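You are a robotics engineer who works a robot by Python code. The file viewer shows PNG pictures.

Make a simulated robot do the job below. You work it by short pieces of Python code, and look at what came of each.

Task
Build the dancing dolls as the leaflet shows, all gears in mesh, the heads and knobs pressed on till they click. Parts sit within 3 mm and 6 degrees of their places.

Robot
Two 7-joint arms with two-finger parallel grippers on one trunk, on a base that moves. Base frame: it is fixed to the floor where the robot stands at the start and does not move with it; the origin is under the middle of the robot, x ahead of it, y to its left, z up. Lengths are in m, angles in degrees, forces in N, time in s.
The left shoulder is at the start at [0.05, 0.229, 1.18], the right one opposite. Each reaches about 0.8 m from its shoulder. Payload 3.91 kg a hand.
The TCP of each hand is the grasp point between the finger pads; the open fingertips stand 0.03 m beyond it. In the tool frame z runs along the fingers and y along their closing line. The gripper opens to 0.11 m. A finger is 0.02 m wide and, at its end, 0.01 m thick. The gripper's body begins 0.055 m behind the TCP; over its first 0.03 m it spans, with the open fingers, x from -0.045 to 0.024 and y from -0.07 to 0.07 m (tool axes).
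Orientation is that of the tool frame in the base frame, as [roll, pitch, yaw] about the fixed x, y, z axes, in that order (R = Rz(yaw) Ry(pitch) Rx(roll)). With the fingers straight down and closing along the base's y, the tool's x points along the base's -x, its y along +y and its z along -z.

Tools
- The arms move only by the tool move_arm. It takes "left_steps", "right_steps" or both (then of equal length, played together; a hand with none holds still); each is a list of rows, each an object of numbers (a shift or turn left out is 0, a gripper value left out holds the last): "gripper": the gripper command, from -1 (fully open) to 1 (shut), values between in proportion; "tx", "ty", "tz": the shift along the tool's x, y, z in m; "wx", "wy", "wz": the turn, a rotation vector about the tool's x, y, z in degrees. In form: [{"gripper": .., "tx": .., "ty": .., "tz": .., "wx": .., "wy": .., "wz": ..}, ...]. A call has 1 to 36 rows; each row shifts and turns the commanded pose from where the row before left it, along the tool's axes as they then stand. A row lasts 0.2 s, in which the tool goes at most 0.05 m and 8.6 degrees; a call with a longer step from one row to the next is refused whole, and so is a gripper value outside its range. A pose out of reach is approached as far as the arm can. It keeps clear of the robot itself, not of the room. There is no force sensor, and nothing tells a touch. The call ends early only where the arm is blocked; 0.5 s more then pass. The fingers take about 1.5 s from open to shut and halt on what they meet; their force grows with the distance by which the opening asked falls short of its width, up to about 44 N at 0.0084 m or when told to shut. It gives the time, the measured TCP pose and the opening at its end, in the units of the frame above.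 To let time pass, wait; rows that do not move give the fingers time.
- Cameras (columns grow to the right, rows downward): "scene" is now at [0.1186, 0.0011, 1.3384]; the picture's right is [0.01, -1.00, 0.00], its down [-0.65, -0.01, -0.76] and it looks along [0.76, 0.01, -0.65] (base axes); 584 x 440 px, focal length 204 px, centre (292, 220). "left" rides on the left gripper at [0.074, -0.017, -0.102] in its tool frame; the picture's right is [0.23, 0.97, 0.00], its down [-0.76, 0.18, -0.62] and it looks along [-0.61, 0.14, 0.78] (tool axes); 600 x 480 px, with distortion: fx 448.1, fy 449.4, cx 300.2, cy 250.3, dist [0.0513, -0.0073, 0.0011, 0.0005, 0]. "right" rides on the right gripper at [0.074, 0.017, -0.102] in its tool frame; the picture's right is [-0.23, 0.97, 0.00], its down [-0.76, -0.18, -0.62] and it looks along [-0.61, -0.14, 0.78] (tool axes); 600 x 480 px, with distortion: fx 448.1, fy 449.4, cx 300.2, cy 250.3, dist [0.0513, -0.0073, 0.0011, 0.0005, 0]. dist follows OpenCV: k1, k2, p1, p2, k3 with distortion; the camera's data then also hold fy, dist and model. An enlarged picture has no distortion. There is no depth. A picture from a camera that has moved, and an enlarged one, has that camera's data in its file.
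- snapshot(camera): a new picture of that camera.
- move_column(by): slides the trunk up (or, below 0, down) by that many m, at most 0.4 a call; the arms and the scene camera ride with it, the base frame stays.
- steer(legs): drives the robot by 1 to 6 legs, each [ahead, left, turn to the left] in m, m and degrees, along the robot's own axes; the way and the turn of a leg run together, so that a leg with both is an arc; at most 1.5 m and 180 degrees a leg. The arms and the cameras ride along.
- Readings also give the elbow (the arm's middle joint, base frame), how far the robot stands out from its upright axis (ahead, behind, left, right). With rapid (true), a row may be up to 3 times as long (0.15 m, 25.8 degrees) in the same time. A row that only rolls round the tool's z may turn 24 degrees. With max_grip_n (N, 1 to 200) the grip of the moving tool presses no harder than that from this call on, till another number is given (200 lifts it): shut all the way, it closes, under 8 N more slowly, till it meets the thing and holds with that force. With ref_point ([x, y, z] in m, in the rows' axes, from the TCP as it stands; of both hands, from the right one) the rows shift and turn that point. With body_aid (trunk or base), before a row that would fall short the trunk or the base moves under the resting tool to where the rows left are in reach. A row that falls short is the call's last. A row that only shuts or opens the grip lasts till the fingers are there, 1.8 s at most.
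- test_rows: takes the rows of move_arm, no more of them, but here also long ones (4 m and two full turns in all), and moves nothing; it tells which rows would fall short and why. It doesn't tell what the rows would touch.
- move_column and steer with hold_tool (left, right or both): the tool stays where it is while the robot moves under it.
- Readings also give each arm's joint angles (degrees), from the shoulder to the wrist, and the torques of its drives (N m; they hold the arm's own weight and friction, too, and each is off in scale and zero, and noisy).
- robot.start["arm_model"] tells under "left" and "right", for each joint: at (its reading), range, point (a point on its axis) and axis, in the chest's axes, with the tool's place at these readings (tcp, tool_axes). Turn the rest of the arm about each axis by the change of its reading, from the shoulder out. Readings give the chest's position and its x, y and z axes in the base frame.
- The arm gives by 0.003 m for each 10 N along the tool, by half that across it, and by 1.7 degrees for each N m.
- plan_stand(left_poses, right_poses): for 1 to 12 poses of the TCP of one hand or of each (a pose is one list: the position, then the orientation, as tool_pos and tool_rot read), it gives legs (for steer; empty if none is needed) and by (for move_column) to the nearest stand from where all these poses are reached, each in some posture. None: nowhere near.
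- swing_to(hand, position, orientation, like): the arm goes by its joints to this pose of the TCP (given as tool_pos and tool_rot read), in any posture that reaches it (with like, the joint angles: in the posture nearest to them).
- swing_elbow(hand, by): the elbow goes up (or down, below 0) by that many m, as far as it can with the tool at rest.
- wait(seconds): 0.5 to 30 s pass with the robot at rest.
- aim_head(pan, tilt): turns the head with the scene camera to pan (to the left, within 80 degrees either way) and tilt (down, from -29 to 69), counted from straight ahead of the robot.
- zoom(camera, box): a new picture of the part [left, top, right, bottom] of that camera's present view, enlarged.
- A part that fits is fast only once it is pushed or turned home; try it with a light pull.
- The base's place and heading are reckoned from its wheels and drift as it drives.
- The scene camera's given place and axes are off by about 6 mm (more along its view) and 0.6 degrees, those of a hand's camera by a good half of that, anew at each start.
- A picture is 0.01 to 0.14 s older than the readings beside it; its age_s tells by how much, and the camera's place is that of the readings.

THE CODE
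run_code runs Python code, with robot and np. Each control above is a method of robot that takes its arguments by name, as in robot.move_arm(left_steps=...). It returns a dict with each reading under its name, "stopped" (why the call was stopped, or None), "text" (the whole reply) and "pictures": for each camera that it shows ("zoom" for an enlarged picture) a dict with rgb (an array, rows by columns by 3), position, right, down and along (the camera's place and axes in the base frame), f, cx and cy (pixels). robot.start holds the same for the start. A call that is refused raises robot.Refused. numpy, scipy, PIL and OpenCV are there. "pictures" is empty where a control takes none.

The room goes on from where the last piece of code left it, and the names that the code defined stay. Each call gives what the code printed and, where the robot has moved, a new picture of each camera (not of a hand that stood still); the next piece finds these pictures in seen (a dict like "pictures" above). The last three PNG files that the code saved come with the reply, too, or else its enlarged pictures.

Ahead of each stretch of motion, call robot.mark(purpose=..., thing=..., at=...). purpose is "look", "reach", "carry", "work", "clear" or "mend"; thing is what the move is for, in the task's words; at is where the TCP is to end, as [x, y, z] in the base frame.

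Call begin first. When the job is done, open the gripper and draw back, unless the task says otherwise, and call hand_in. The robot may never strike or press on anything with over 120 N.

Request:
begin()

```text
The code runs in /workdir/runs/start0.
time: 0.0
left_tool_pos: [0.3147, 0.273, 1.1201]
left_tool_rot: [180.0, 0.1, -179.9]
left_gripper_width: 0.1101
left_joint angles: [-11.0, 123.6, 27.8, 129.3, -55.6, 79.6, -132.4]
left_joint torques: [5.12, 4.19, 5.02, -4.14, 0.06, 0.11, -0.16]
left_elbow: [0.1029, 0.4824, 1.3537]
right_tool_pos: [0.3503, -0.041, 1.2027]
right_tool_rot: [180.0, 0.0, 179.9]
right_gripper_width: 0.1101
right_joint angles: [114.6, 22.2, -77.7, 102.7, -62.2, 104.6, -93.2]
right_joint torques: [11.16, 1.36, 5.36, -2.52, 0.04, 0.05, 0.04]
right_elbow: [0.3174, -0.3273, 1.3063]
trunk travel left (down, up): [-0.4, 0.103]
robot x, y, heading: [-0.0023, -0.0021, 0.2]
stands out: [0.396, 0.295, 0.556, 0.387]
chest position: [0.0, 0.0003, 1.18]
chest axes: [[1.0, 0.0, 0.0], [0.0, 1.0, 0.0], [0.0, 0.0, 1.0]]
head pan, tilt: [0.7, 40.3]
at 0 s; pictures: scene, right, left
```

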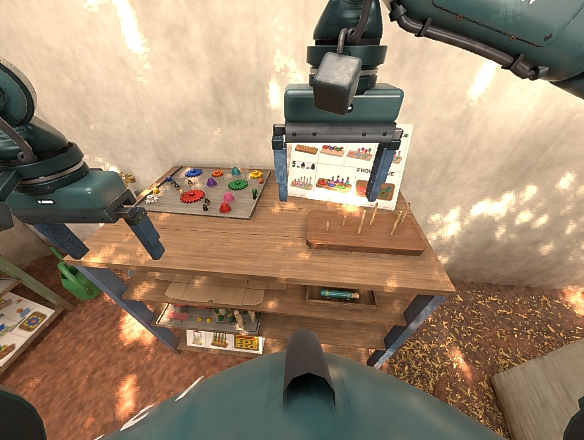

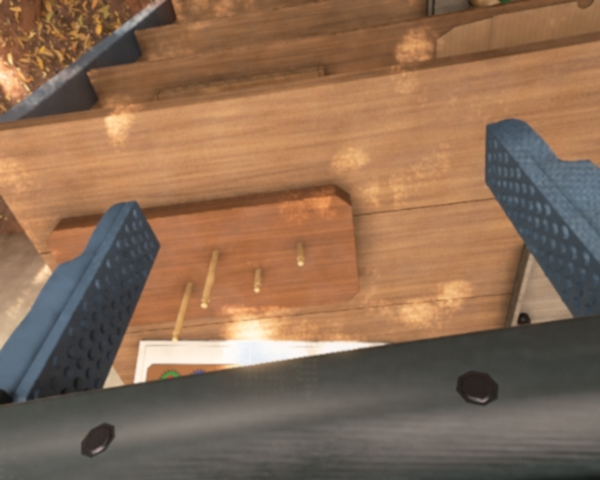

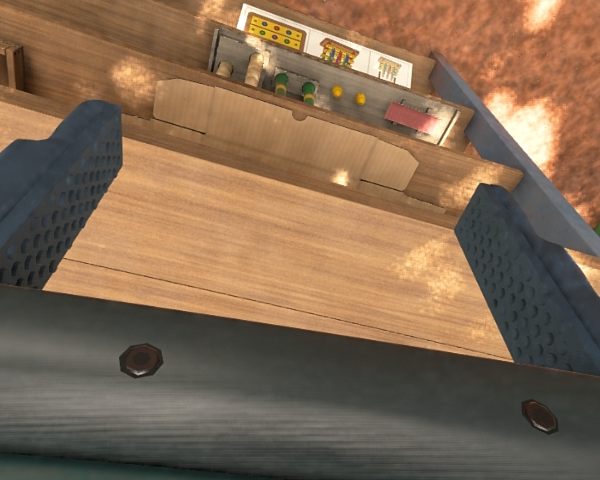

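```python
from PIL import Image
import cv2
print(robot.start.keys())
print(robot.start["arm_model"])
def save(p,name):
    Image.fromarray(p['rgb']).save(name)
for n,b in [('leaf',[280,120,420,225]),('tray',[135,145,275,235]),('base',[295,185,435,275])]:
    r=robot.zoom(camera='scene',box=b)
    p=r['pictures']['zoom']; print({k:v for k,v in p.items() if k!='rgb'},p['rgb'].shape)
    save(p,n+'.png')
print(r['text'])
```

```text
dict_keys(['stopped', 'text', 'time', 'left_tool_pos', 'left_tool_rot', 'left_gripper_width', 'left_joint angles', 'left_joint torques', 'left_elbow', 'right_tool_pos', 'right_tool_rot', 'right_gripper_width', 'right_joint angles', 'right_joint torques', 'right_elbow', 'trunk travel left (down, up)', 'robot x, y, heading', 'stands out', 'chest position', 'chest axes', 'head pan, tilt', 'pictures', 'arm_model'])
{'left': {'at': [-11.03, 123.64, 27.79, 129.31, -55.65, 79.56, -132.35], 'range': [[-66.0, 170.0], [-23.0, 147.0], [-147.0, 147.0], [2.0, 144.0], [-164.0, 164.0], [-115.0, 115.0], [-172.0, 172.0]], 'point': [[0.05, 0.1646, 0.0], [0.05, 0.229, 0.0], [0.0599, 0.3064, 0.0506], [0.1017, 0.4819, 0.1728], [0.1789, 0.4217, 0.1666], [0.3139, 0.2733, 0.1297], [0.3139, 0.2733, 0.0747]], 'axis': [[0.0, -1.0, 0.0], [0.9815, 0.0, -0.1913], [-0.106, -0.8325, -0.5438], [0.3168, 0.4901, -0.8121], [-0.6621, 0.7273, 0.1806], [0.7394, 0.6732, -0.0001], [-0.0003, 0.0005, 1.0]], 'slides': [False, False, False, False, False, False, False], 'tcp': [0.314, 0.2732, -0.0603], 'tool_axes': [[-1.0, 0.0007, -0.0003], [0.0007, 1.0, -0.0005], [0.0003, -0.0005, -1.0]]}, 'right': {'at': [114.55, 22.18, -77.66, 102.74, -62.16, 104.63, -93.17], 'range': [[-66.0, 170.0], [-23.0, 147.0], [-147.0, 147.0], [2.0, 144.0], [-164.0, 164.0], [-115.0, 115.0], [-172.0, 172.0]], 'point':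 [[0.05, -0.1646, 0.0], [0.05, -0.229, 0.0], [0.1283, -0.2641, 0.0358], [0.316, -0.3279, 0.1262], [0.3388, -0.2386, 0.1597], [0.35, -0.0416, 0.2115], [0.35, -0.0416, 0.1565]], 'axis': [[0.0, -1.0, 0.0], [0.4156, 0.0, -0.9096], [0.8422, -0.3776, 0.3848], [-0.4793, -0.1979, 0.855], [0.0548, 0.9656, 0.2542], [-0.9984, 0.0568, -0.0004], [0.0005, 0.0016, -1.0]], 'slides': [False, False, False, False, False, False, False], 'tcp': [0.3501, -0.0413, 0.0215], 'tool_axes': [[-1.0, 0.0016, -0.0005], [0.0016, 1.0, 0.0016], [0.0005, 0.0016, -1.0]]}}
{'position': array([1.1860e-01, 1.1000e-03, 1.3384e+00]), 'right': array([ 0.0125, -0.9999,  0.    ]), 'down': array([-0.6462, -0.0081, -0.7631]), 'along': array([ 0.763 ,  0.0095, -0.6463]), 'f': 849.5, 'cx': 50.1, 'cy': 418.1, 'age_s': 0.045} (440, 584, 3)
{'position': array([1.1860e-01, 1.1000e-03, 1.3384e+00]), 'right': array([ 0.0125, -0.9999,  0.    ]), 'down': array([-0.6462, -0.0081, -0.7631]), 'along': array([ 0.763 ,  0.0095, -0.6463]), 'f': 849.5, 'cx': 654.9, 'cy': 345.1, 'age_s': 0.045} (440, 584, 3)
{'position': array([1.1860e-01, 1.1000e-03, 1.3384e+00]), 'right': array([ 0.0125, -0.9999,  0.    ]), 'down': array([-0.6462, -0.0081, -0.7631]), 'along': array([ 0.763 ,  0.0095, -0.6463]), 'f': 849.5, 'cx': -12.5, 'cy': 178.3, 'age_s': 0.045} (440, 584, 3)
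4.17 times; it has an f, cx and cy of its own
at 0 s; pictures: leaf.png, tray.png, base.png
```

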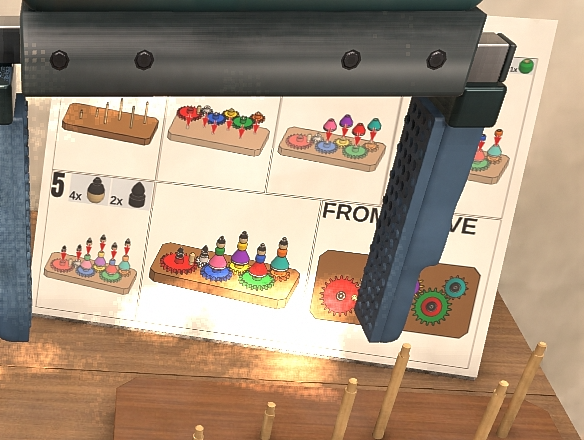

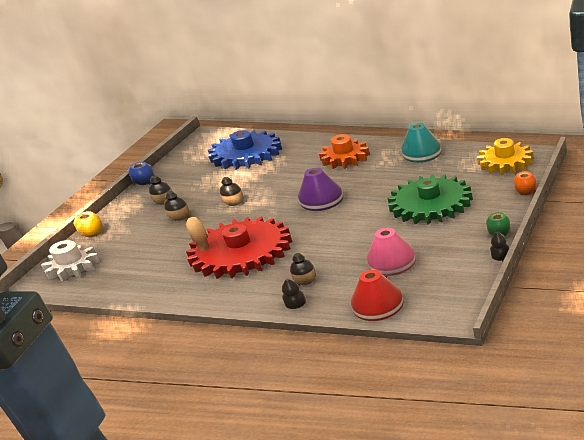

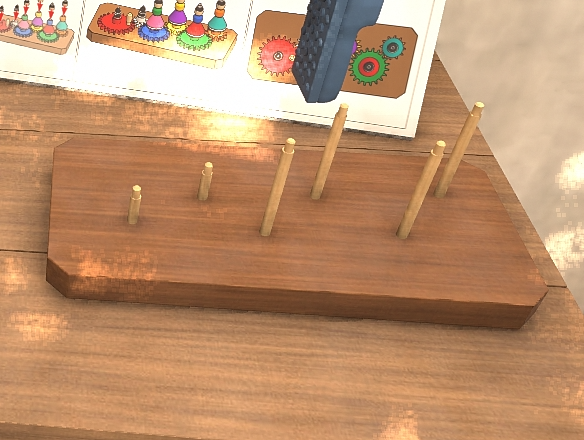

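```python
def Z(cam,box,name=None,up=1):
    r=robot.zoom(camera=cam,box=list(box)); p=r['pictures']['zoom']
    if name:
        im=Image.fromarray(p['rgb'])
        if up!=1: im=im.resize((int(im.width*up),int(im.height*up)),Image.LANCZOS)
        im.save(name+'.png')
    return p
z1=Z('scene',[283,135,380,208],'a',2)
z2=Z('scene',[140,155,237,228],'b',2)
z3=Z('scene',[185,155,282,228],'c',2)
print(robot.start['pictures']['scene'].keys(), {k:v for k,v in robot.start['pictures']['right'].items() if k!='rgb'})
```

```text
dict_keys(['position', 'right', 'down', 'along', 'f', 'cx', 'cy', 'age_s', 'rgb']) {'position': array([ 0.2769, -0.0246,  1.3023]), 'right': array([0.2288, 0.9735, 0.0023]), 'down': array([ 0.7606, -0.1803,  0.6237]), 'along': array([ 0.6076, -0.1411, -0.7817]), 'f': 448.1, 'cx': 300.2, 'cy': 250.3, 'fy': 449.4, 'dist': array([ 0.0513, -0.0073,  0.0011,  0.0005,  0.    ]), 'model': 'radial', 'age_s': 0.02}
at 0 s; pictures: a.png, b.png, c.png
```

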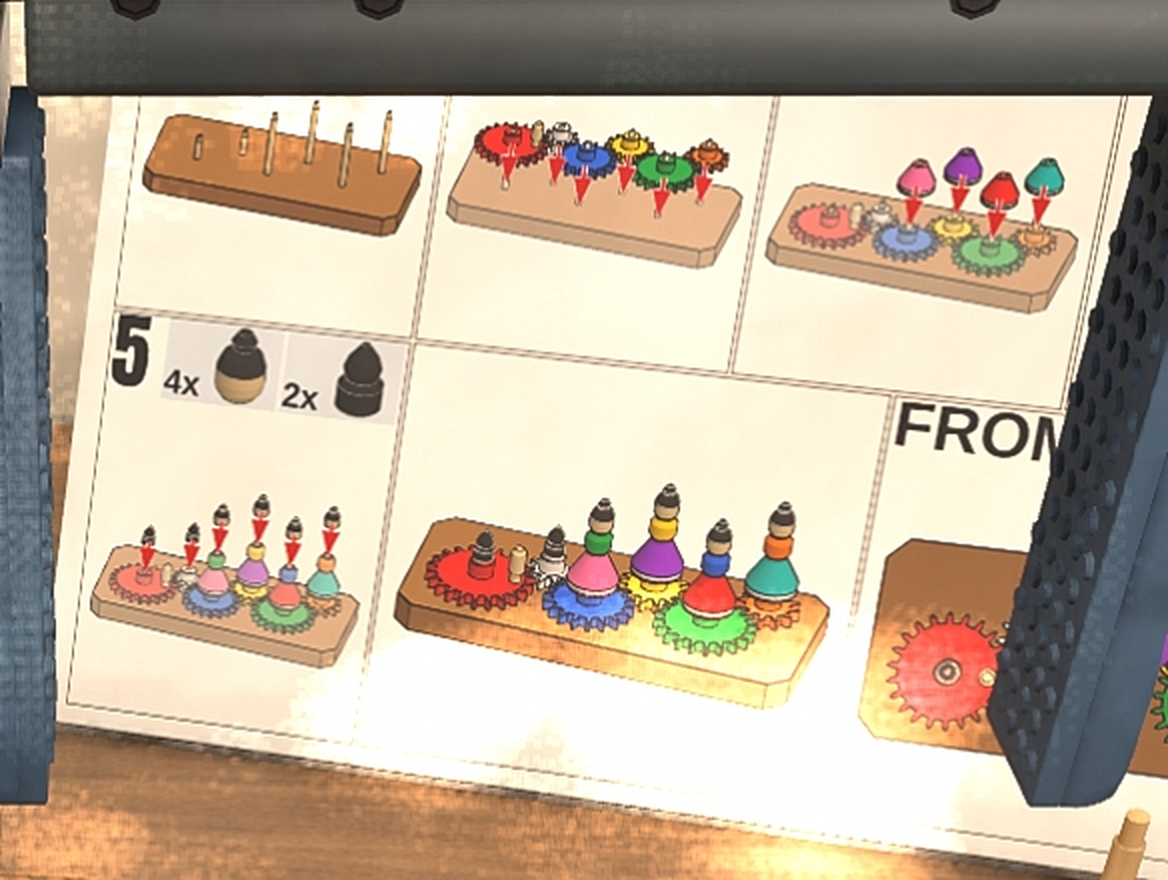

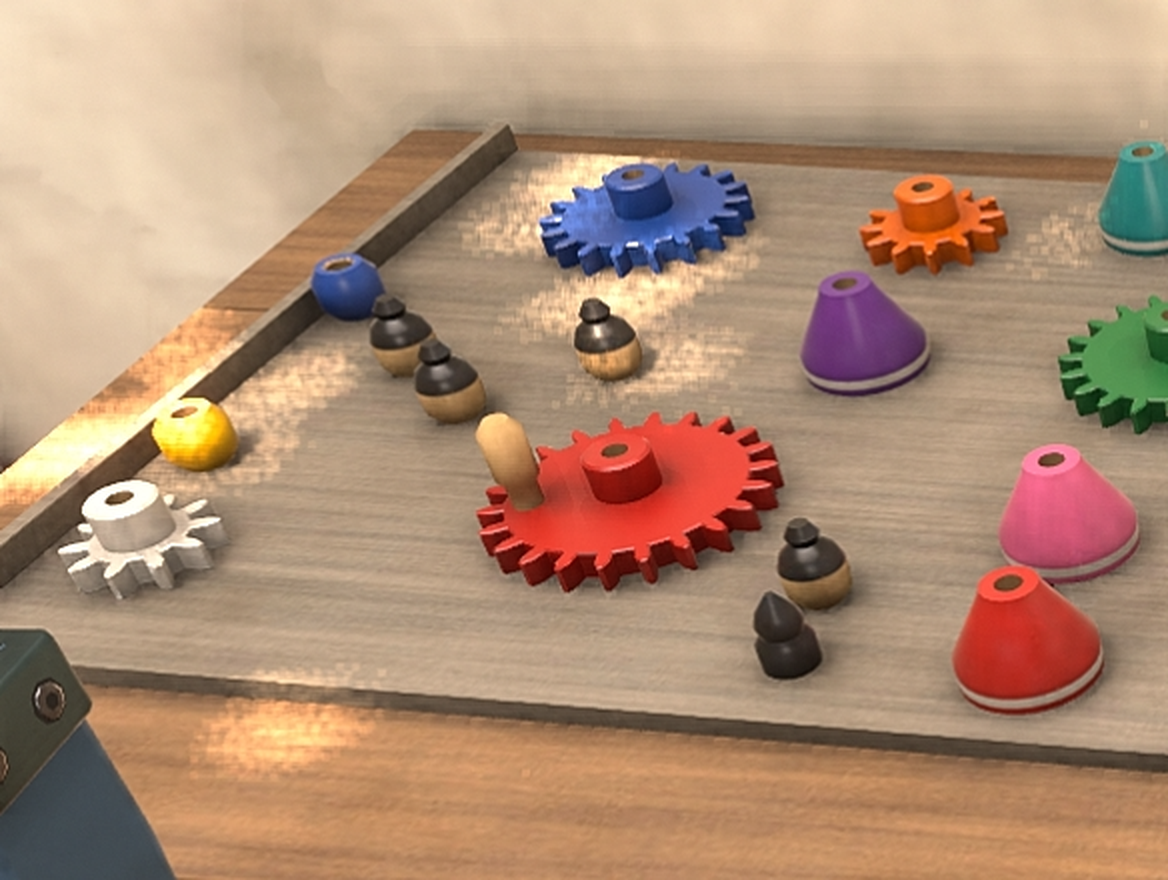

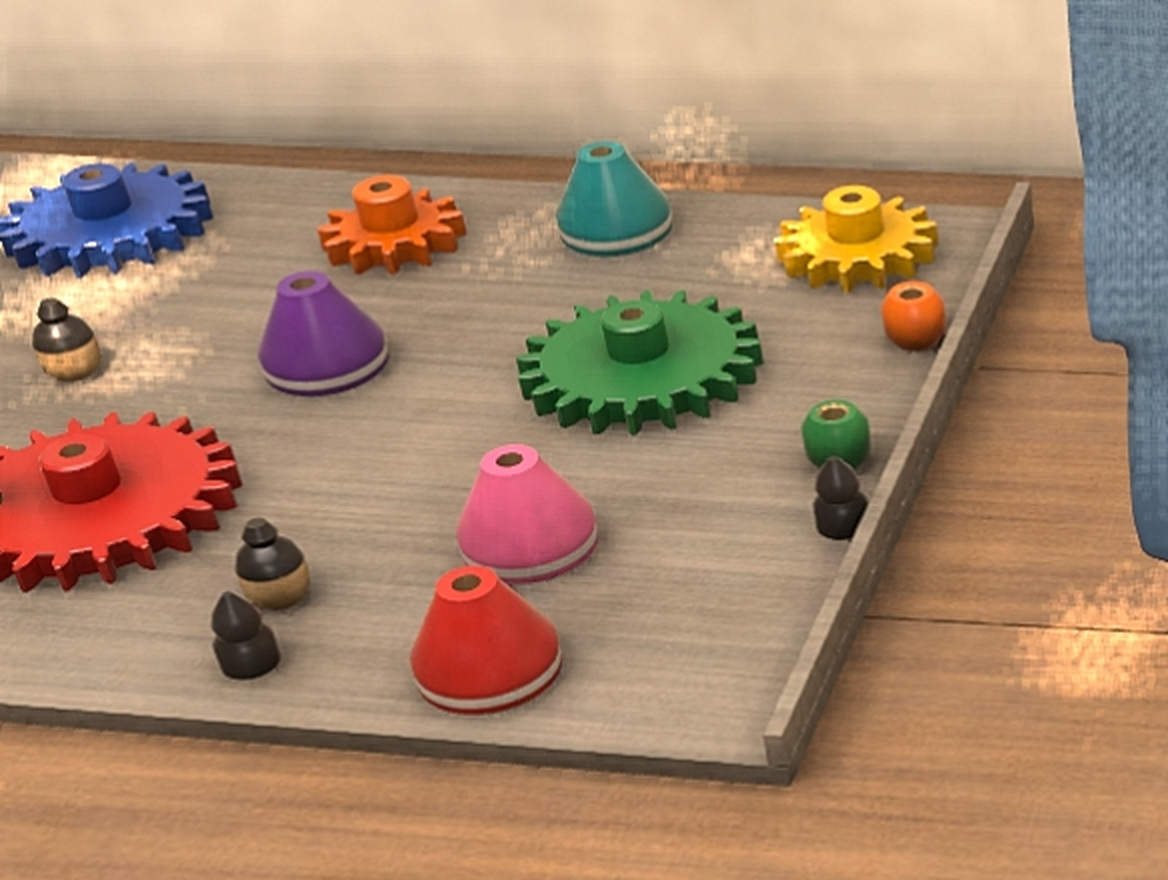

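```python
pb=Z('scene',[320,192,417,265],'a',2)
pr=Z('right',[150,225,350,375],'b',2)
pr2=Z('right',[30,150,390,420],'c',2)
for p in (pb,pr,pr2): print({k:v for k,v in p.items() if k!='rgb'},p['rgb'].shape)
```

```text
{'position': array([1.1860e-01, 1.1000e-03, 1.3384e+00]), 'right': array([ 0.0125, -0.9999,  0.    ]), 'down': array([-0.6462, -0.0081, -0.7631]), 'along': array([ 0.763 ,  0.0095, -0.6463]), 'f': 1226.1, 'cx': -168.6, 'cy': 168.8, 'age_s': 0.045} (440, 584, 3)
{'position': array([ 0.2769, -0.0246,  1.3023]), 'right': array([0.2288, 0.9735, 0.0023]), 'down': array([ 0.7606, -0.1803,  0.6237]), 'along': array([ 0.6076, -0.1411, -0.7817]), 'f': 1350.2, 'cx': 450.1, 'cy': 90.9, 'age_s': 0.02} (479, 600, 3)
{'position': array([ 0.2769, -0.0246,  1.3023]), 'right': array([0.2288, 0.9735, 0.0023]), 'down': array([ 0.7606, -0.1803,  0.6237]), 'along': array([ 0.6076, -0.1411, -0.7817]), 'f': 756.7, 'cx': 448.6, 'cy': 182.0, 'age_s': 0.02} (479, 600, 3)
at 0 s; pictures: a.png, b.png, c.png
```

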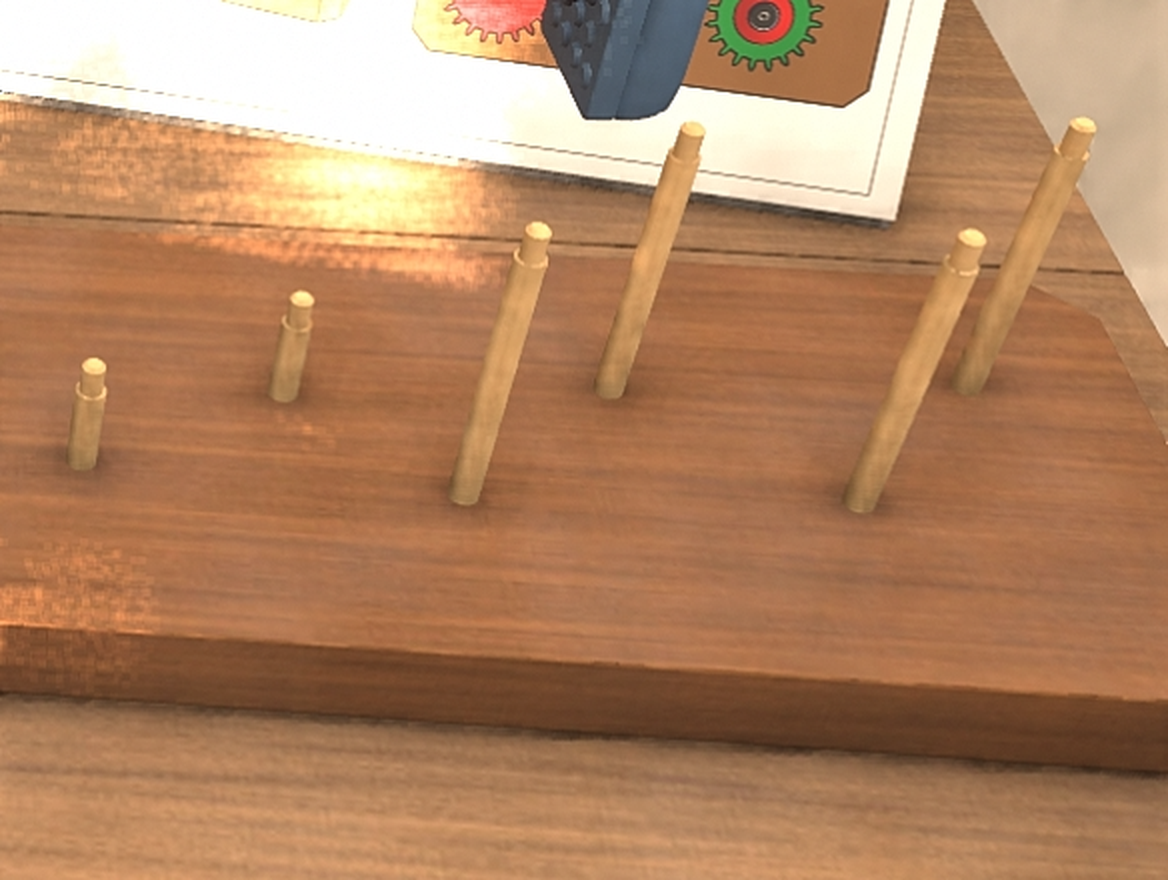

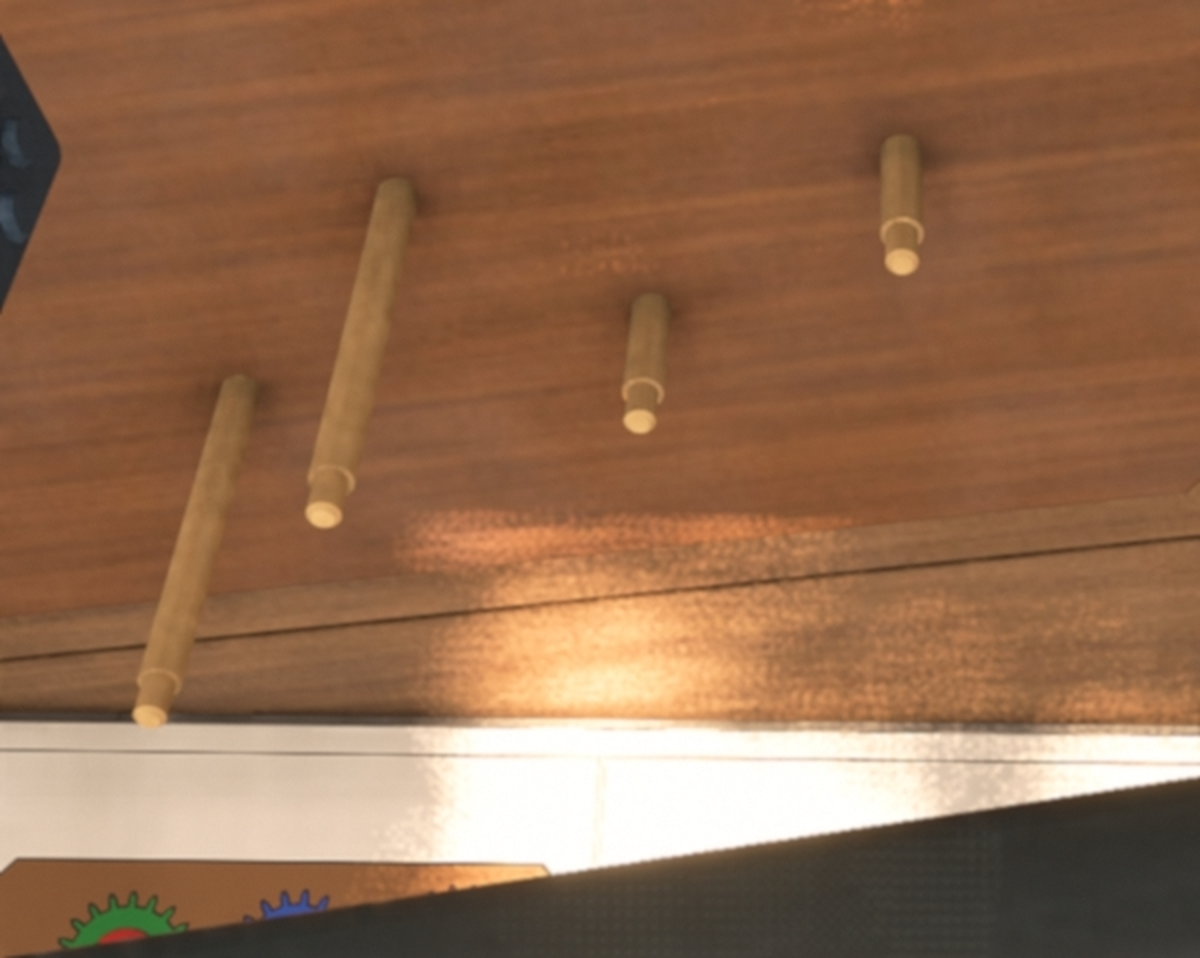

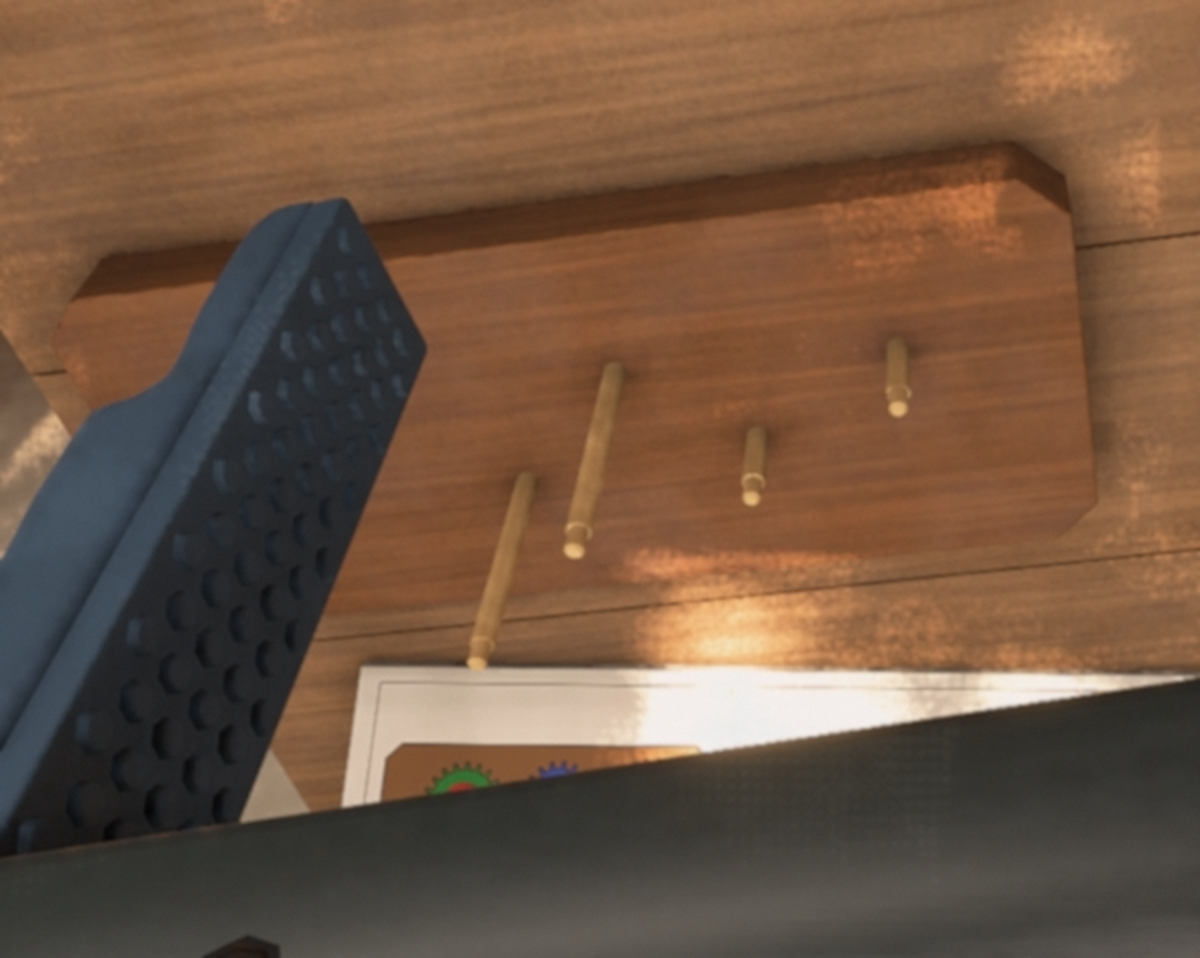

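```python
from scipy.spatial.transform import Rotation as Rot
np.set_printoptions(precision=4,suppress=True,linewidth=160)
def ray(p,u,v):
    if 'dist' in p:
        K=np.array([[p['f'],0,p['cx']],[0,p['fy'],p['cy']],[0,0,1]])
        x,y=cv2.undistortPoints(np.array([[[u,v]]],float),K,np.array(p['dist']))[0,0]
    else:
        x,y=(u-p['cx'])/p['f'],(v-p['cy'])/p['f']
    d=x*np.array(p['right'])+y*np.array(p['down'])+np.array(p['along'])
    return np.array(p['position']),d/np.linalg.norm(d)
def tri(rays):
    A=np.zeros((3,3));b=np.zeros(3)
    for o,d in rays:
        M=np.eye(3)-np.outer(d,d);A+=M;b+=M@o
    X=np.linalg.solve(A,b)
    return X,[float(np.linalg.norm(np.cross(X-o,d))) for o,d in rays]
def onz(r,z):
    o,d=r; return o+d*(z-o[2])/d[2]
def proj(p,X):
    X=np.atleast_2d(X)-np.array(p['position'])
    c=np.stack([X@p['right'],X@p['down'],X@p['along']],1)
    x,y=c[:,0]/c[:,2],c[:,1]/c[:,2]
    if 'dist' in p:
        k1,k2,p1,p2,k3=p['dist'];r2=x*x+y*y;s=1+k1*r2+k2*r2*r2
        x,y=x*s+2*p1*x*y+p2*(r2+2*x*x),y*s+p1*(r2+2*y*y)+2*p2*x*y
        return np.stack([x*p['f']+p['cx'],y*p['fy']+p['cy']],1)
    return np.stack([x*p['f']+p['cx'],y*p['f']+p['cy']],1)
tipsS=[(94,366),(302,298),(538,230),(692,129),(971,237),(1082,125)]
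feetS=[(83,462),(284,394),(465,496),(610,390),(861,503),(968,385)]
tipsR=[(901,261),(639,420),(324,514),(149,714)]
feetR=[(900,148),(650,306),(396,191),(238,387)]
for i in range(4):
    print(i,tri([ray(pb,*np.array(tipsS[i])/2),ray(pr,*np.array(tipsR[i])/2)]),tri([ray(pb,*np.array(feetS[i])/2),ray(pr,*np.array(feetR[i])/2)]))
```

```text
0 (array([ 0.5647, -0.0941,  0.953 ]), [0.0027020447929789835, 0.0027020447929789865]) (array([ 0.5649, -0.0946,  0.9214]), [0.0030646296333135545, 0.00306462963331351])
1 (array([ 0.5908, -0.1485,  0.9527]), [0.0029784563115877903, 0.002978456311587642]) (array([ 0.593 , -0.1497,  0.9191]), [0.0031547392020837583, 0.003154739202083812])
2 (array([ 0.5584, -0.1877,  0.9988]), [0.003098494858806225, 0.0030984948588060803]) (array([ 0.5578, -0.1881,  0.9166]), [0.003368988129131499, 0.0033689881291314454])
3 (array([ 0.5989, -0.235 ,  0.9977]), [0.0031262719320063435, 0.0031262719320062408]) (array([ 0.5979, -0.2352,  0.9161]), [0.003397718085651198, 0.0033977180856510853])
at 0 s; pictures: none, as the robot has not moved
```

```python
S0=robot.start['pictures']['scene']
# board edge: top/bottom in pb (2x)
for u,v,v2 in [(600,662,738),(1100,697,768)]:
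    T=onz(ray(pb,u/2,v/2),0.918); o,d=ray(pb,u/2,v2/2); print(T, o+d*(T[0]-o[0])/d[0])
zt=0.893
for n,uv in dict(fl=(63,261),fr=(456,290),bl=(175,166),br=(410,205)).items(): print(n,onz(ray(S0,*uv),zt))
for i in range(6): print(i,onz(ray(pb,*np.array(feetS[i])/2),0.918))
parts_px={'g_blue':(z2,(645,215),.008),'g_orange':(z2,(932,226),.008),'g_red':(z2,(630,490),.008),'g_white':(z2,(143,535),.008),
'g_green':(z3,(640,352),.008),'g_yellow':(z3,(856,233),.008),
's_purple':(z3,(324,355),0),'s_teal':(z3,(615,220),0),'s_pink':(z3,(528,537),0),'s_red':(z3,(487,665),0),
'b_blue':(z2,(347,288),.008),'b_yellow':(z2,(196,434),.008),'b_orange':(z3,(913,316),.008),'b_green':(z3,(836,435),.008),
'h1':(z2,(402,345),.01),'h2':(z2,(450,390),.01),'h3':(z2,(608,348),.01),'h4':(z2,(814,572),.01),'k1':(z2,(790,660),0),'k2':(z3,(838,522),0)}
P0={}
for n,(p,uv,h) in parts_px.items():
    P0[n]=onz(ray(p,*np.array(uv)/2),0.899+h); print(n,P0[n])
for n,uv in dict(trayFR=(790,765),trayBR=(1025,215)).items(): print(n,onz(ray(z3,*np.array(uv)/2),0.899))
print(robot.plan_stand(left_poses=[list(P0[k][:2])+[0.94,180,0,180] for k in ['g_blue','g_yellow','g_white','s_red']]+[[0.6,-0.33,1.04,180,0,180],[0.56,-0.09,0.96,180,0,180]]))
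print(robot.plan_stand(right_poses=[list(P0[k][:2])+[0.94,180,0,180] for k in ['g_blue','g_yellow','g_white','s_red']]+[[0.6,-0.33,1.04,180,0,180],[0.56,-0.09,0.96,180,0,180]]))
```

```text
[ 0.5025 -0.2092  0.918 ] [ 0.5025 -0.2157  0.8916]
[ 0.4932 -0.3193  0.918 ] [ 0.4932 -0.3285  0.8934]
fl [0.4632 0.6314 0.893 ]
fr [ 0.3887 -0.3903  0.893 ]
bl [1.0486 0.5889 0.893 ]
br [ 0.7359 -0.4285  0.893 ]
0 [ 0.5681 -0.0985  0.918 ]
1 [ 0.5944 -0.1534  0.918 ]
2 [ 0.557  -0.1912  0.918 ]
3 [ 0.597 -0.238  0.918]
4 [ 0.5557 -0.2879  0.918 ]
5 [ 0.6001 -0.3314  0.918 ]
g_blue [0.9517 0.4556 0.907 ]
g_orange [0.9444 0.3455 0.907 ]
g_red [0.7669 0.3896 0.907 ]
g_white [0.7401 0.5305 0.907 ]
g_green [0.8543 0.233  0.907 ]
g_yellow [0.9411 0.1715 0.907 ]
s_purple [0.8645 0.3472 0.899 ]
s_teal [0.9656 0.2678 0.899 ]
s_pink [0.7542 0.2482 0.899 ]
s_red [0.6882 0.2438 0.899 ]
b_blue [0.8951 0.5409 0.907 ]
b_yellow [0.798  0.5443 0.907 ]
b_orange [0.8801 0.1424 0.907 ]
b_green [0.8022 0.1576 0.907 ]
h1 [0.8522 0.5007 0.909 ]
h2 [0.8231 0.4712 0.909 ]
h3 [0.8511 0.4292 0.909 ]
h4 [0.7203 0.3151 0.909 ]
k1 [0.6897 0.3148 0.899 ]
k2 [0.7637 0.152  0.899 ]
trayFR [0.6435 0.147  0.899 ]
trayBR [0.9716 0.1123 0.899 ]
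{'stopped': None, 'text': 'legs: None\nby: None', 'legs': None, 'by': None, 'pictures': {}}
{'stopped': None, 'text': 'legs: None\nby: None', 'legs': None, 'by': None, 'pictures': {}}
at 0 s; pictures: scene
```

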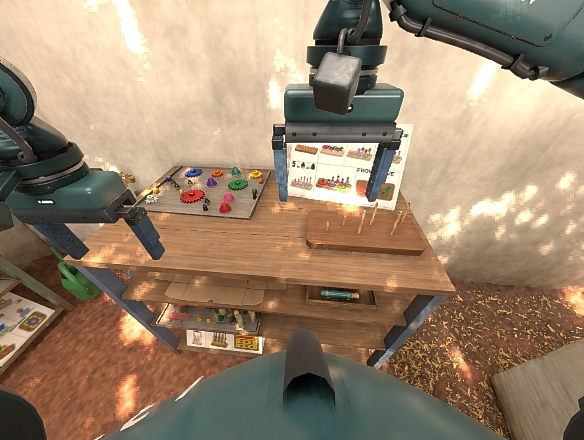

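```python
def Rtool(yaw=0,lean=0):
    # yaw: heading of the hand (0: camera on robot's side, looking ahead); lean: fingers pitched ahead
    return Rot.from_euler('z',yaw,degrees=True)*Rot.from_euler('y',-lean,degrees=True)*Rot.from_euler('xyz',[180,0,180],degrees=True)
def eul(R): return [float(a) for a in R.as_euler('xyz',degrees=True)]
print(Rtool(0,30).as_matrix())
for k in ['g_blue','s_teal','g_yellow','g_red','g_white','s_red']:
    for lean in (0,20,35,50):
        r=robot.plan_stand(left_poses=[[float(P0[k][0]),float(P0[k][1]),0.93]+eul(Rtool(0,lean))])
        print(k,lean,r['legs'],r['by'])
```

```text
[[-0.866  0.     0.5  ]
 [ 0.     1.     0.   ]
 [-0.5    0.    -0.866]]
g_blue 0 [[0.15, 0.375, 0.0], [0.0, 0.0, -60.0]] -0.1
g_blue 20 [[0.15, 0.375, 0.0], [0.0, 0.0, -60.0]] 0.0
g_blue 35 [[0.15, 0.375, 0.0], [0.0, 0.0, -60.0]] 0.0
g_blue 50 [[0.15, 0.375, 0.0], [0.0, 0.0, -60.0]] 0.0
s_teal 0 None None
s_teal 20 [[0.15, 0.375, 0.0], [0.0, 0.0, -90.0]] 0.0
s_teal 35 [[0.15, 0.375, 0.0], [0.0, 0.0, -90.0]] 0.0
s_teal 50 [[0.15, 0.375, 0.0], [0.0, 0.0, -60.0]] -0.1
g_yellow 0 None None
g_yellow 20 [[0.15, 0.375, 0.0], [0.0, 0.0, -90.0]] 0.0
g_yellow 35 [[0.075, 0.075, 0.0], [0.0, 0.0, -60.0]] -0.1
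g_yellow 50 [[0.075, 0.075, 0.0], [0.0, 0.0, -60.0]] -0.1
g_red 0 [[0.15, 0.375, 0.0], [0.0, 0.0, -30.0]] 0.0
g_red 20 [[0.075, 0.075, 0.0], [0.0, 0.0, -30.0]] 0.0
g_red 35 [[0.075, 0.075, 0.0], [0.0, 0.0, -15.0]] -0.1
g_red 50 [[0.075, 0.0, 0.0], [0.0, 0.0, -15.0]] 0.0
g_white 0 [[0.15, 0.375, 0.0], [0.0, 0.0, -15.0]] 0.0
g_white 20 [[0.15, 0.375, 0.0]] 0.0
g_white 35 [[0.075, 0.15, 0.0], [0.0, 0.0, -15.0]] 0.0
g_white 50 [[0.075, 0.075, 0.0], [0.0, 0.0, -15.0]] -0.1
s_red 0 [[0.075, 0.0, 0.0], [0.0, 0.0, -30.0]] 0.0
s_red 20 [[0.075, 0.0, 0.0], [0.0, 0.0, -15.0]] 0.0
s_red 35 [[0.075, 0.0, 0.0]] 0.0
s_red 50 [[0.075, 0.0, 0.0]] 0.0
at 0 s; pictures: scene
```

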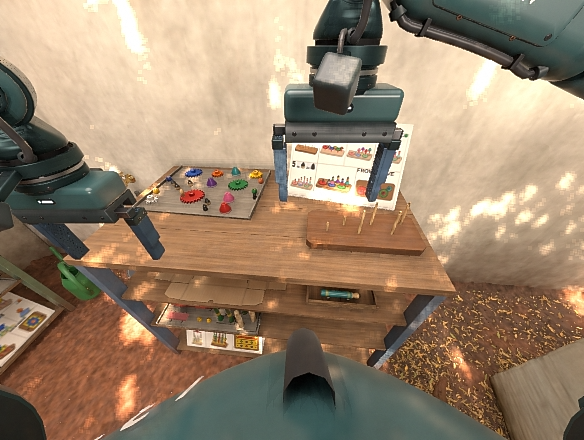

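```python
AM=robot.start['arm_model']
def fk(q,hand='left',full=False):
    m=AM[hand];R=np.eye(3);t=np.zeros(3);pts=[];axs=[]
    for i in range(7):
        a=np.array(m['axis'][i]);a=a/np.linalg.norm(a);p=np.array(m['point'][i])
        pts.append(R@p+t);axs.append(R@a)
        Ri=Rot.from_rotvec(a*np.radians(q[i]-m['at'][i])).as_matrix()
        t=t+R@(p-Ri@p);R=R@Ri
    T=R@np.array(m['tcp'])+t;Rt=R@np.array(m['tool_axes']).T
    return (T,Rt,np.array(pts),np.array(axs)) if full else (T,Rt)
q=np.array(AM['left']['at'])
for j4 in (2,10,20,30,40,50,60):
    qq=q.copy();qq[3]=j4
    T,R,pts,ax=fk(qq,full=True);print(j4,np.linalg.norm(pts[5]-pts[1]),np.linalg.norm(pts[5]-T))
print('wall',onz(ray(S0,500,288),0),onz(ray(S0,570,291),0))
print('leaflet BR',onz(ray(pb,890/2,222/2),zt),'BL',onz(ray(z1,55/2,722/2),zt))
a=Z('scene',[40,230,300,425],'a',2);b=Z('scene',[250,230,510,425],'b',2);c=Z('scene',[90,130,220,228],'c',2)
```

```text
2 0.6105934906836902 0.19000005263157166
10 0.611151205415316 0.19000005263157163
20 0.6076634640712855 0.19000005263157166
30 0.5995522976236543 0.1900000526315717
40 0.5868794890890433 0.1900000526315717
50 0.5697415735801997 0.19000005263157171
60 0.5482691119623349 0.19000005263157171
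wall [ 0.9505 -1.5054  0.    ] [ 0.9326 -1.9911  0.    ]
leaflet BR [ 0.7022 -0.3569  0.893 ] BL [0.7979 0.0271 0.893 ]
at 0 s; pictures: a.png, b.png, c.png
```

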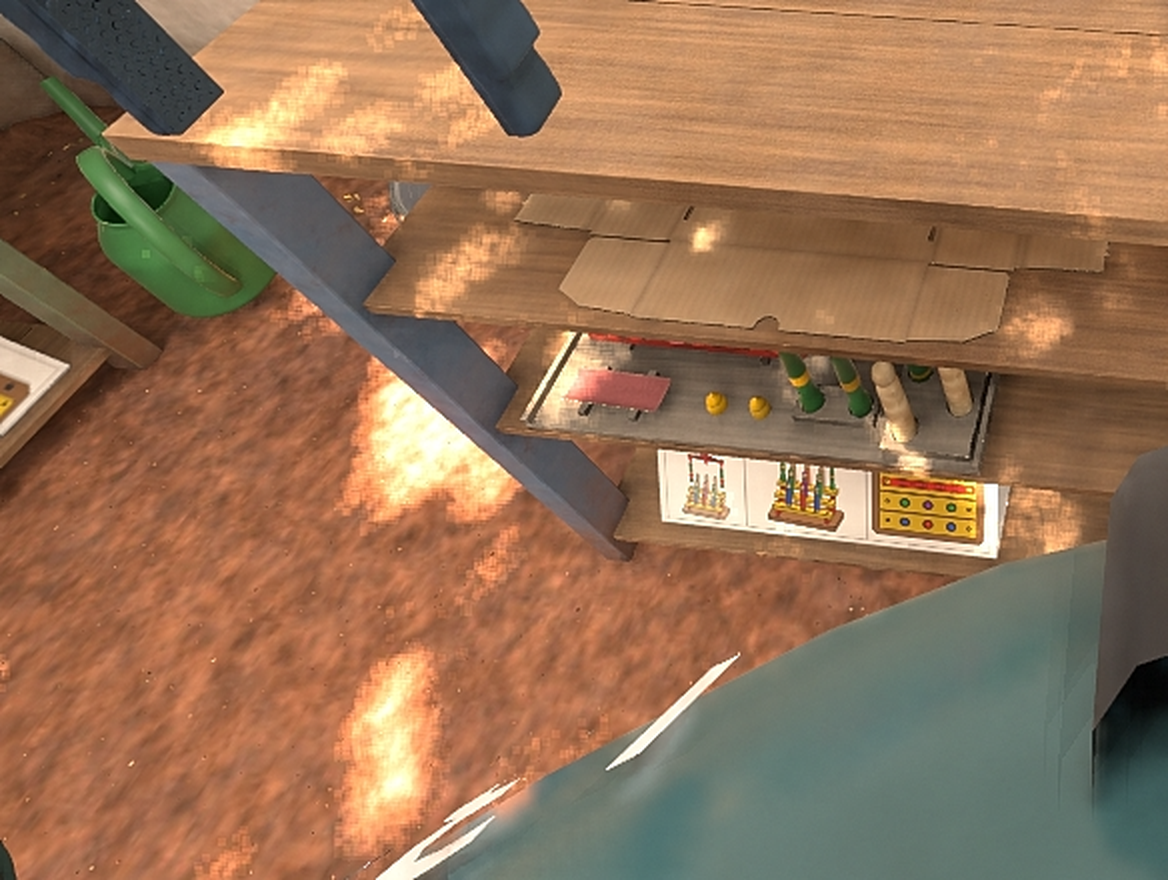

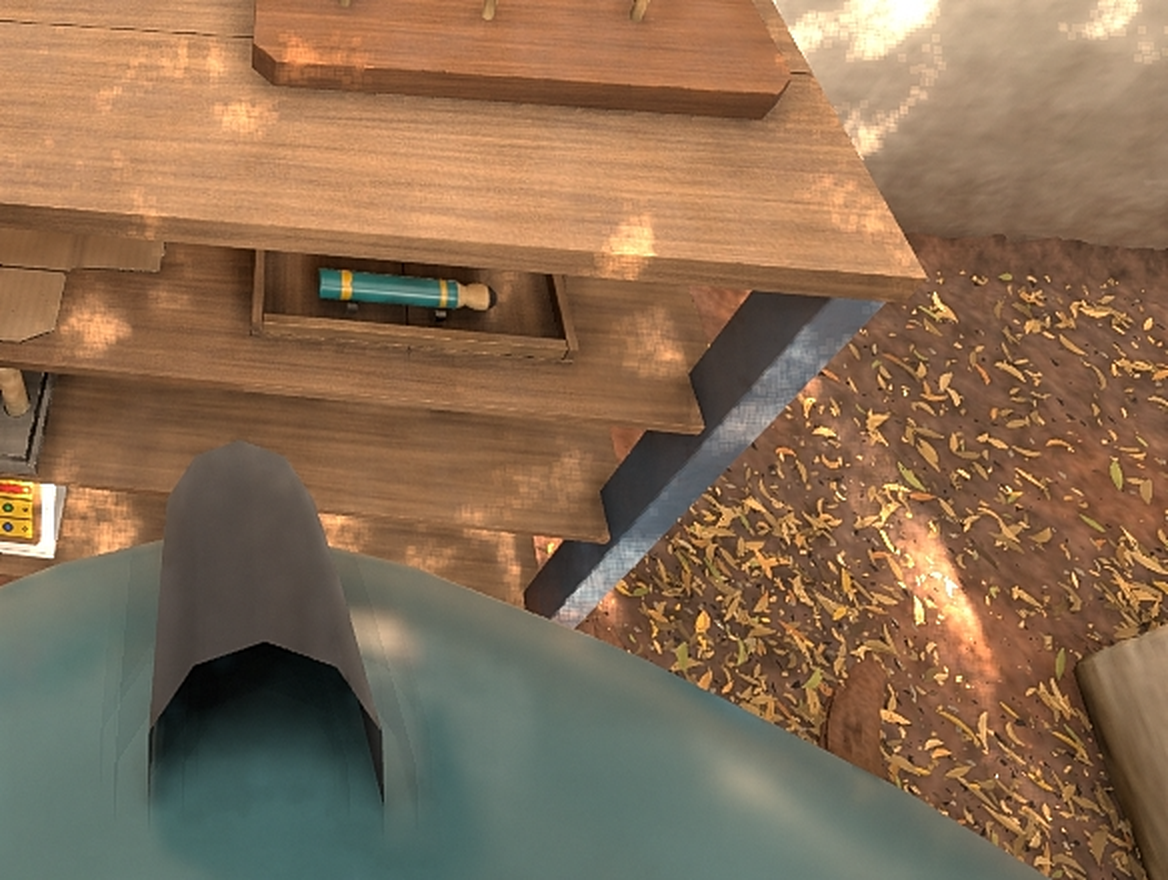

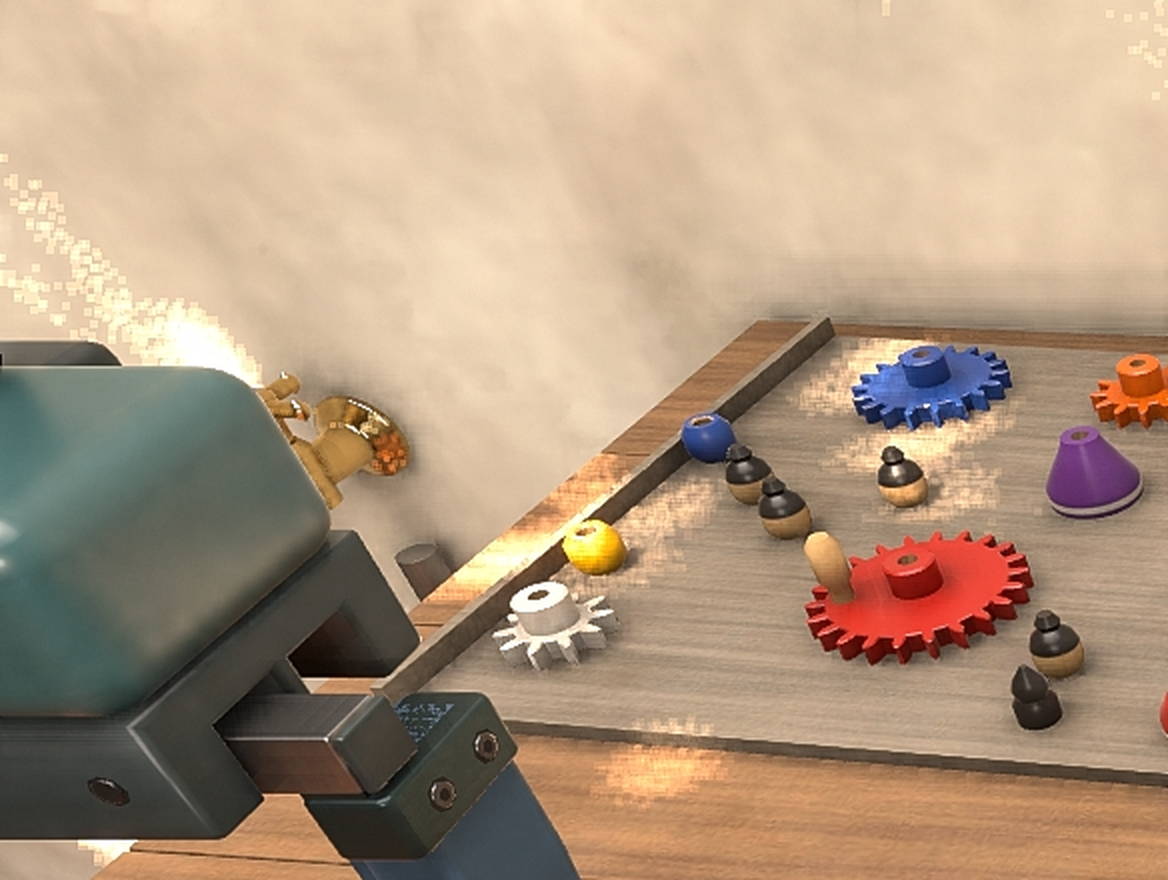

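```python
print('legs',onz(ray(a,628/2,560/2),0),onz(ray(b,572/2,628/2),0))
print('edge',onz(ray(a,103/2,135/2),zt),onz(ray(a,1160/2,216/2),zt),onz(ray(b,925/2,277/2),zt))
print('back',onz(ray(c,757/2,320/2),zt),onz(ray(z3,1080/2,179/2),zt))
for x,y in [(0.94,0.17),(0.92,0.17),(0.9,0.17),(0.88,0.17),(0.9,0.0),(0.88,0),(0.9,-0.1),(0.88,-0.15),(0.95,0.3),(0.93,0.3),(0.91,0.3)]:
    r=robot.plan_stand(left_poses=[[x,y,0.95]+eul(Rtool(0,0))]);print(x,y,r['legs'],r['by'])
# reach as the robot itself judges it, from here
Rl=Rot.from_euler('xyz',robot.start['left_tool_rot'],degrees=True)
for x in (0.6,0.62,0.635,0.65):
    d=Rl.inv().apply(np.array([x,0.229,0.97])-robot.start['left_tool_pos'])
    print(x,robot.test_rows(left_steps=[dict(tx=d[0],ty=d[1],tz=d[2])])['text'])
```

```text
legs [0.5031 0.6475 0.    ] [ 0.4452 -0.46    0.    ]
edge [0.4678 0.6358 0.893 ] [ 0.4184 -0.011   0.893 ] [ 0.3854 -0.3882  0.893 ]
back [1.0528 0.5945 0.893 ] [1.0139 0.0949 0.893 ]
0.94 0.17 None None
0.92 0.17 [[0.15, 0.375, 0.0], [0.0, 0.0, -90.0]] 0.0
0.9 0.17 [[0.15, 0.375, 0.0], [0.0, 0.0, -90.0]] 0.0
0.88 0.17 [[0.15, 0.375, 0.0], [0.0, 0.0, -90.0]] 0.0
0.9 0.0 None None
0.88 0 [[0.075, 0.0, 0.0], [0.0, 0.0, -90.0]] 0.0
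0.9 -0.1 None None
0.88 -0.15 None None
0.95 0.3 [[0.15, 0.375, 0.0], [0.0, 0.0, -90.0]] 0.0
0.93 0.3 [[0.15, 0.375, 0.0], [0.0, 0.0, -90.0]] 0.0
0.91 0.3 [[0.15, 0.375, 0.0], [0.0, 0.0, -90.0]] 0.0
0.6 left hand would fall short: row 1 (row 1: joint 1, 2 at its end (1 is at the shoulder); short by 0.063 m and 0.0 degrees; another posture of the arm reaches the last pose; with body_aid the robot looks for a place from which the rows are in reach)
0.62 left hand would fall short: row 1 (row 1: joint 1, 2 at its end (1 is at the shoulder); short by 0.081 m and 0.0 degrees; another posture of the arm reaches the last pose; with body_aid the robot looks for a place from which the rows are in reach)
0.635 left hand would fall short: row 1 (row 1: joint 1, 2 at its end (1 is at the shoulder); short by 0.094 m and 0.0 degrees; another posture of the arm reaches the last pose; with body_aid the robot looks for a place from which the rows are in reach)
0.65 left hand would fall short: row 1 (row 1: joint 1, 2 at its end (1 is at the shoulder); short by 0.108 m and 0.0 degrees; another posture of the arm reaches the last pose; with body_aid the robot looks for a place from which the rows are in reach)
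at 0 s; pictures: scene
```

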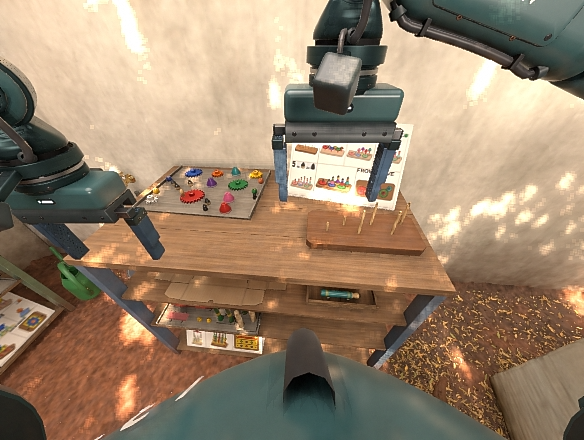

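```python
la=Z('left',[130,0,600,376],'a',2);ra=Z('right',[250,0,600,330],'b',2);sa=Z('scene',[225,170,345,260],'c',2)
for p in (la,ra,sa): print(p['rgb'].shape)
o,d=ray(a,160/2,162/2);F=onz(ray(a,620/2,558/2),0);print(F,o+d*(F[1]-o[1])/d[1])
o,d=ray(b,885/2,303/2);F=onz(ray(b,572/2,628/2),0);print(F,o+d*(F[1]-o[1])/d[1])
```

```text
(479, 600, 3)
(479, 600, 3)
(440, 584, 3)
[ 0.5052  0.6586 -0.    ] [0.4903 0.6586 0.8362]
[ 0.4452 -0.46    0.    ] [ 0.4412 -0.46    0.7672]
at 0 s; pictures: a.png, b.png, c.png
```

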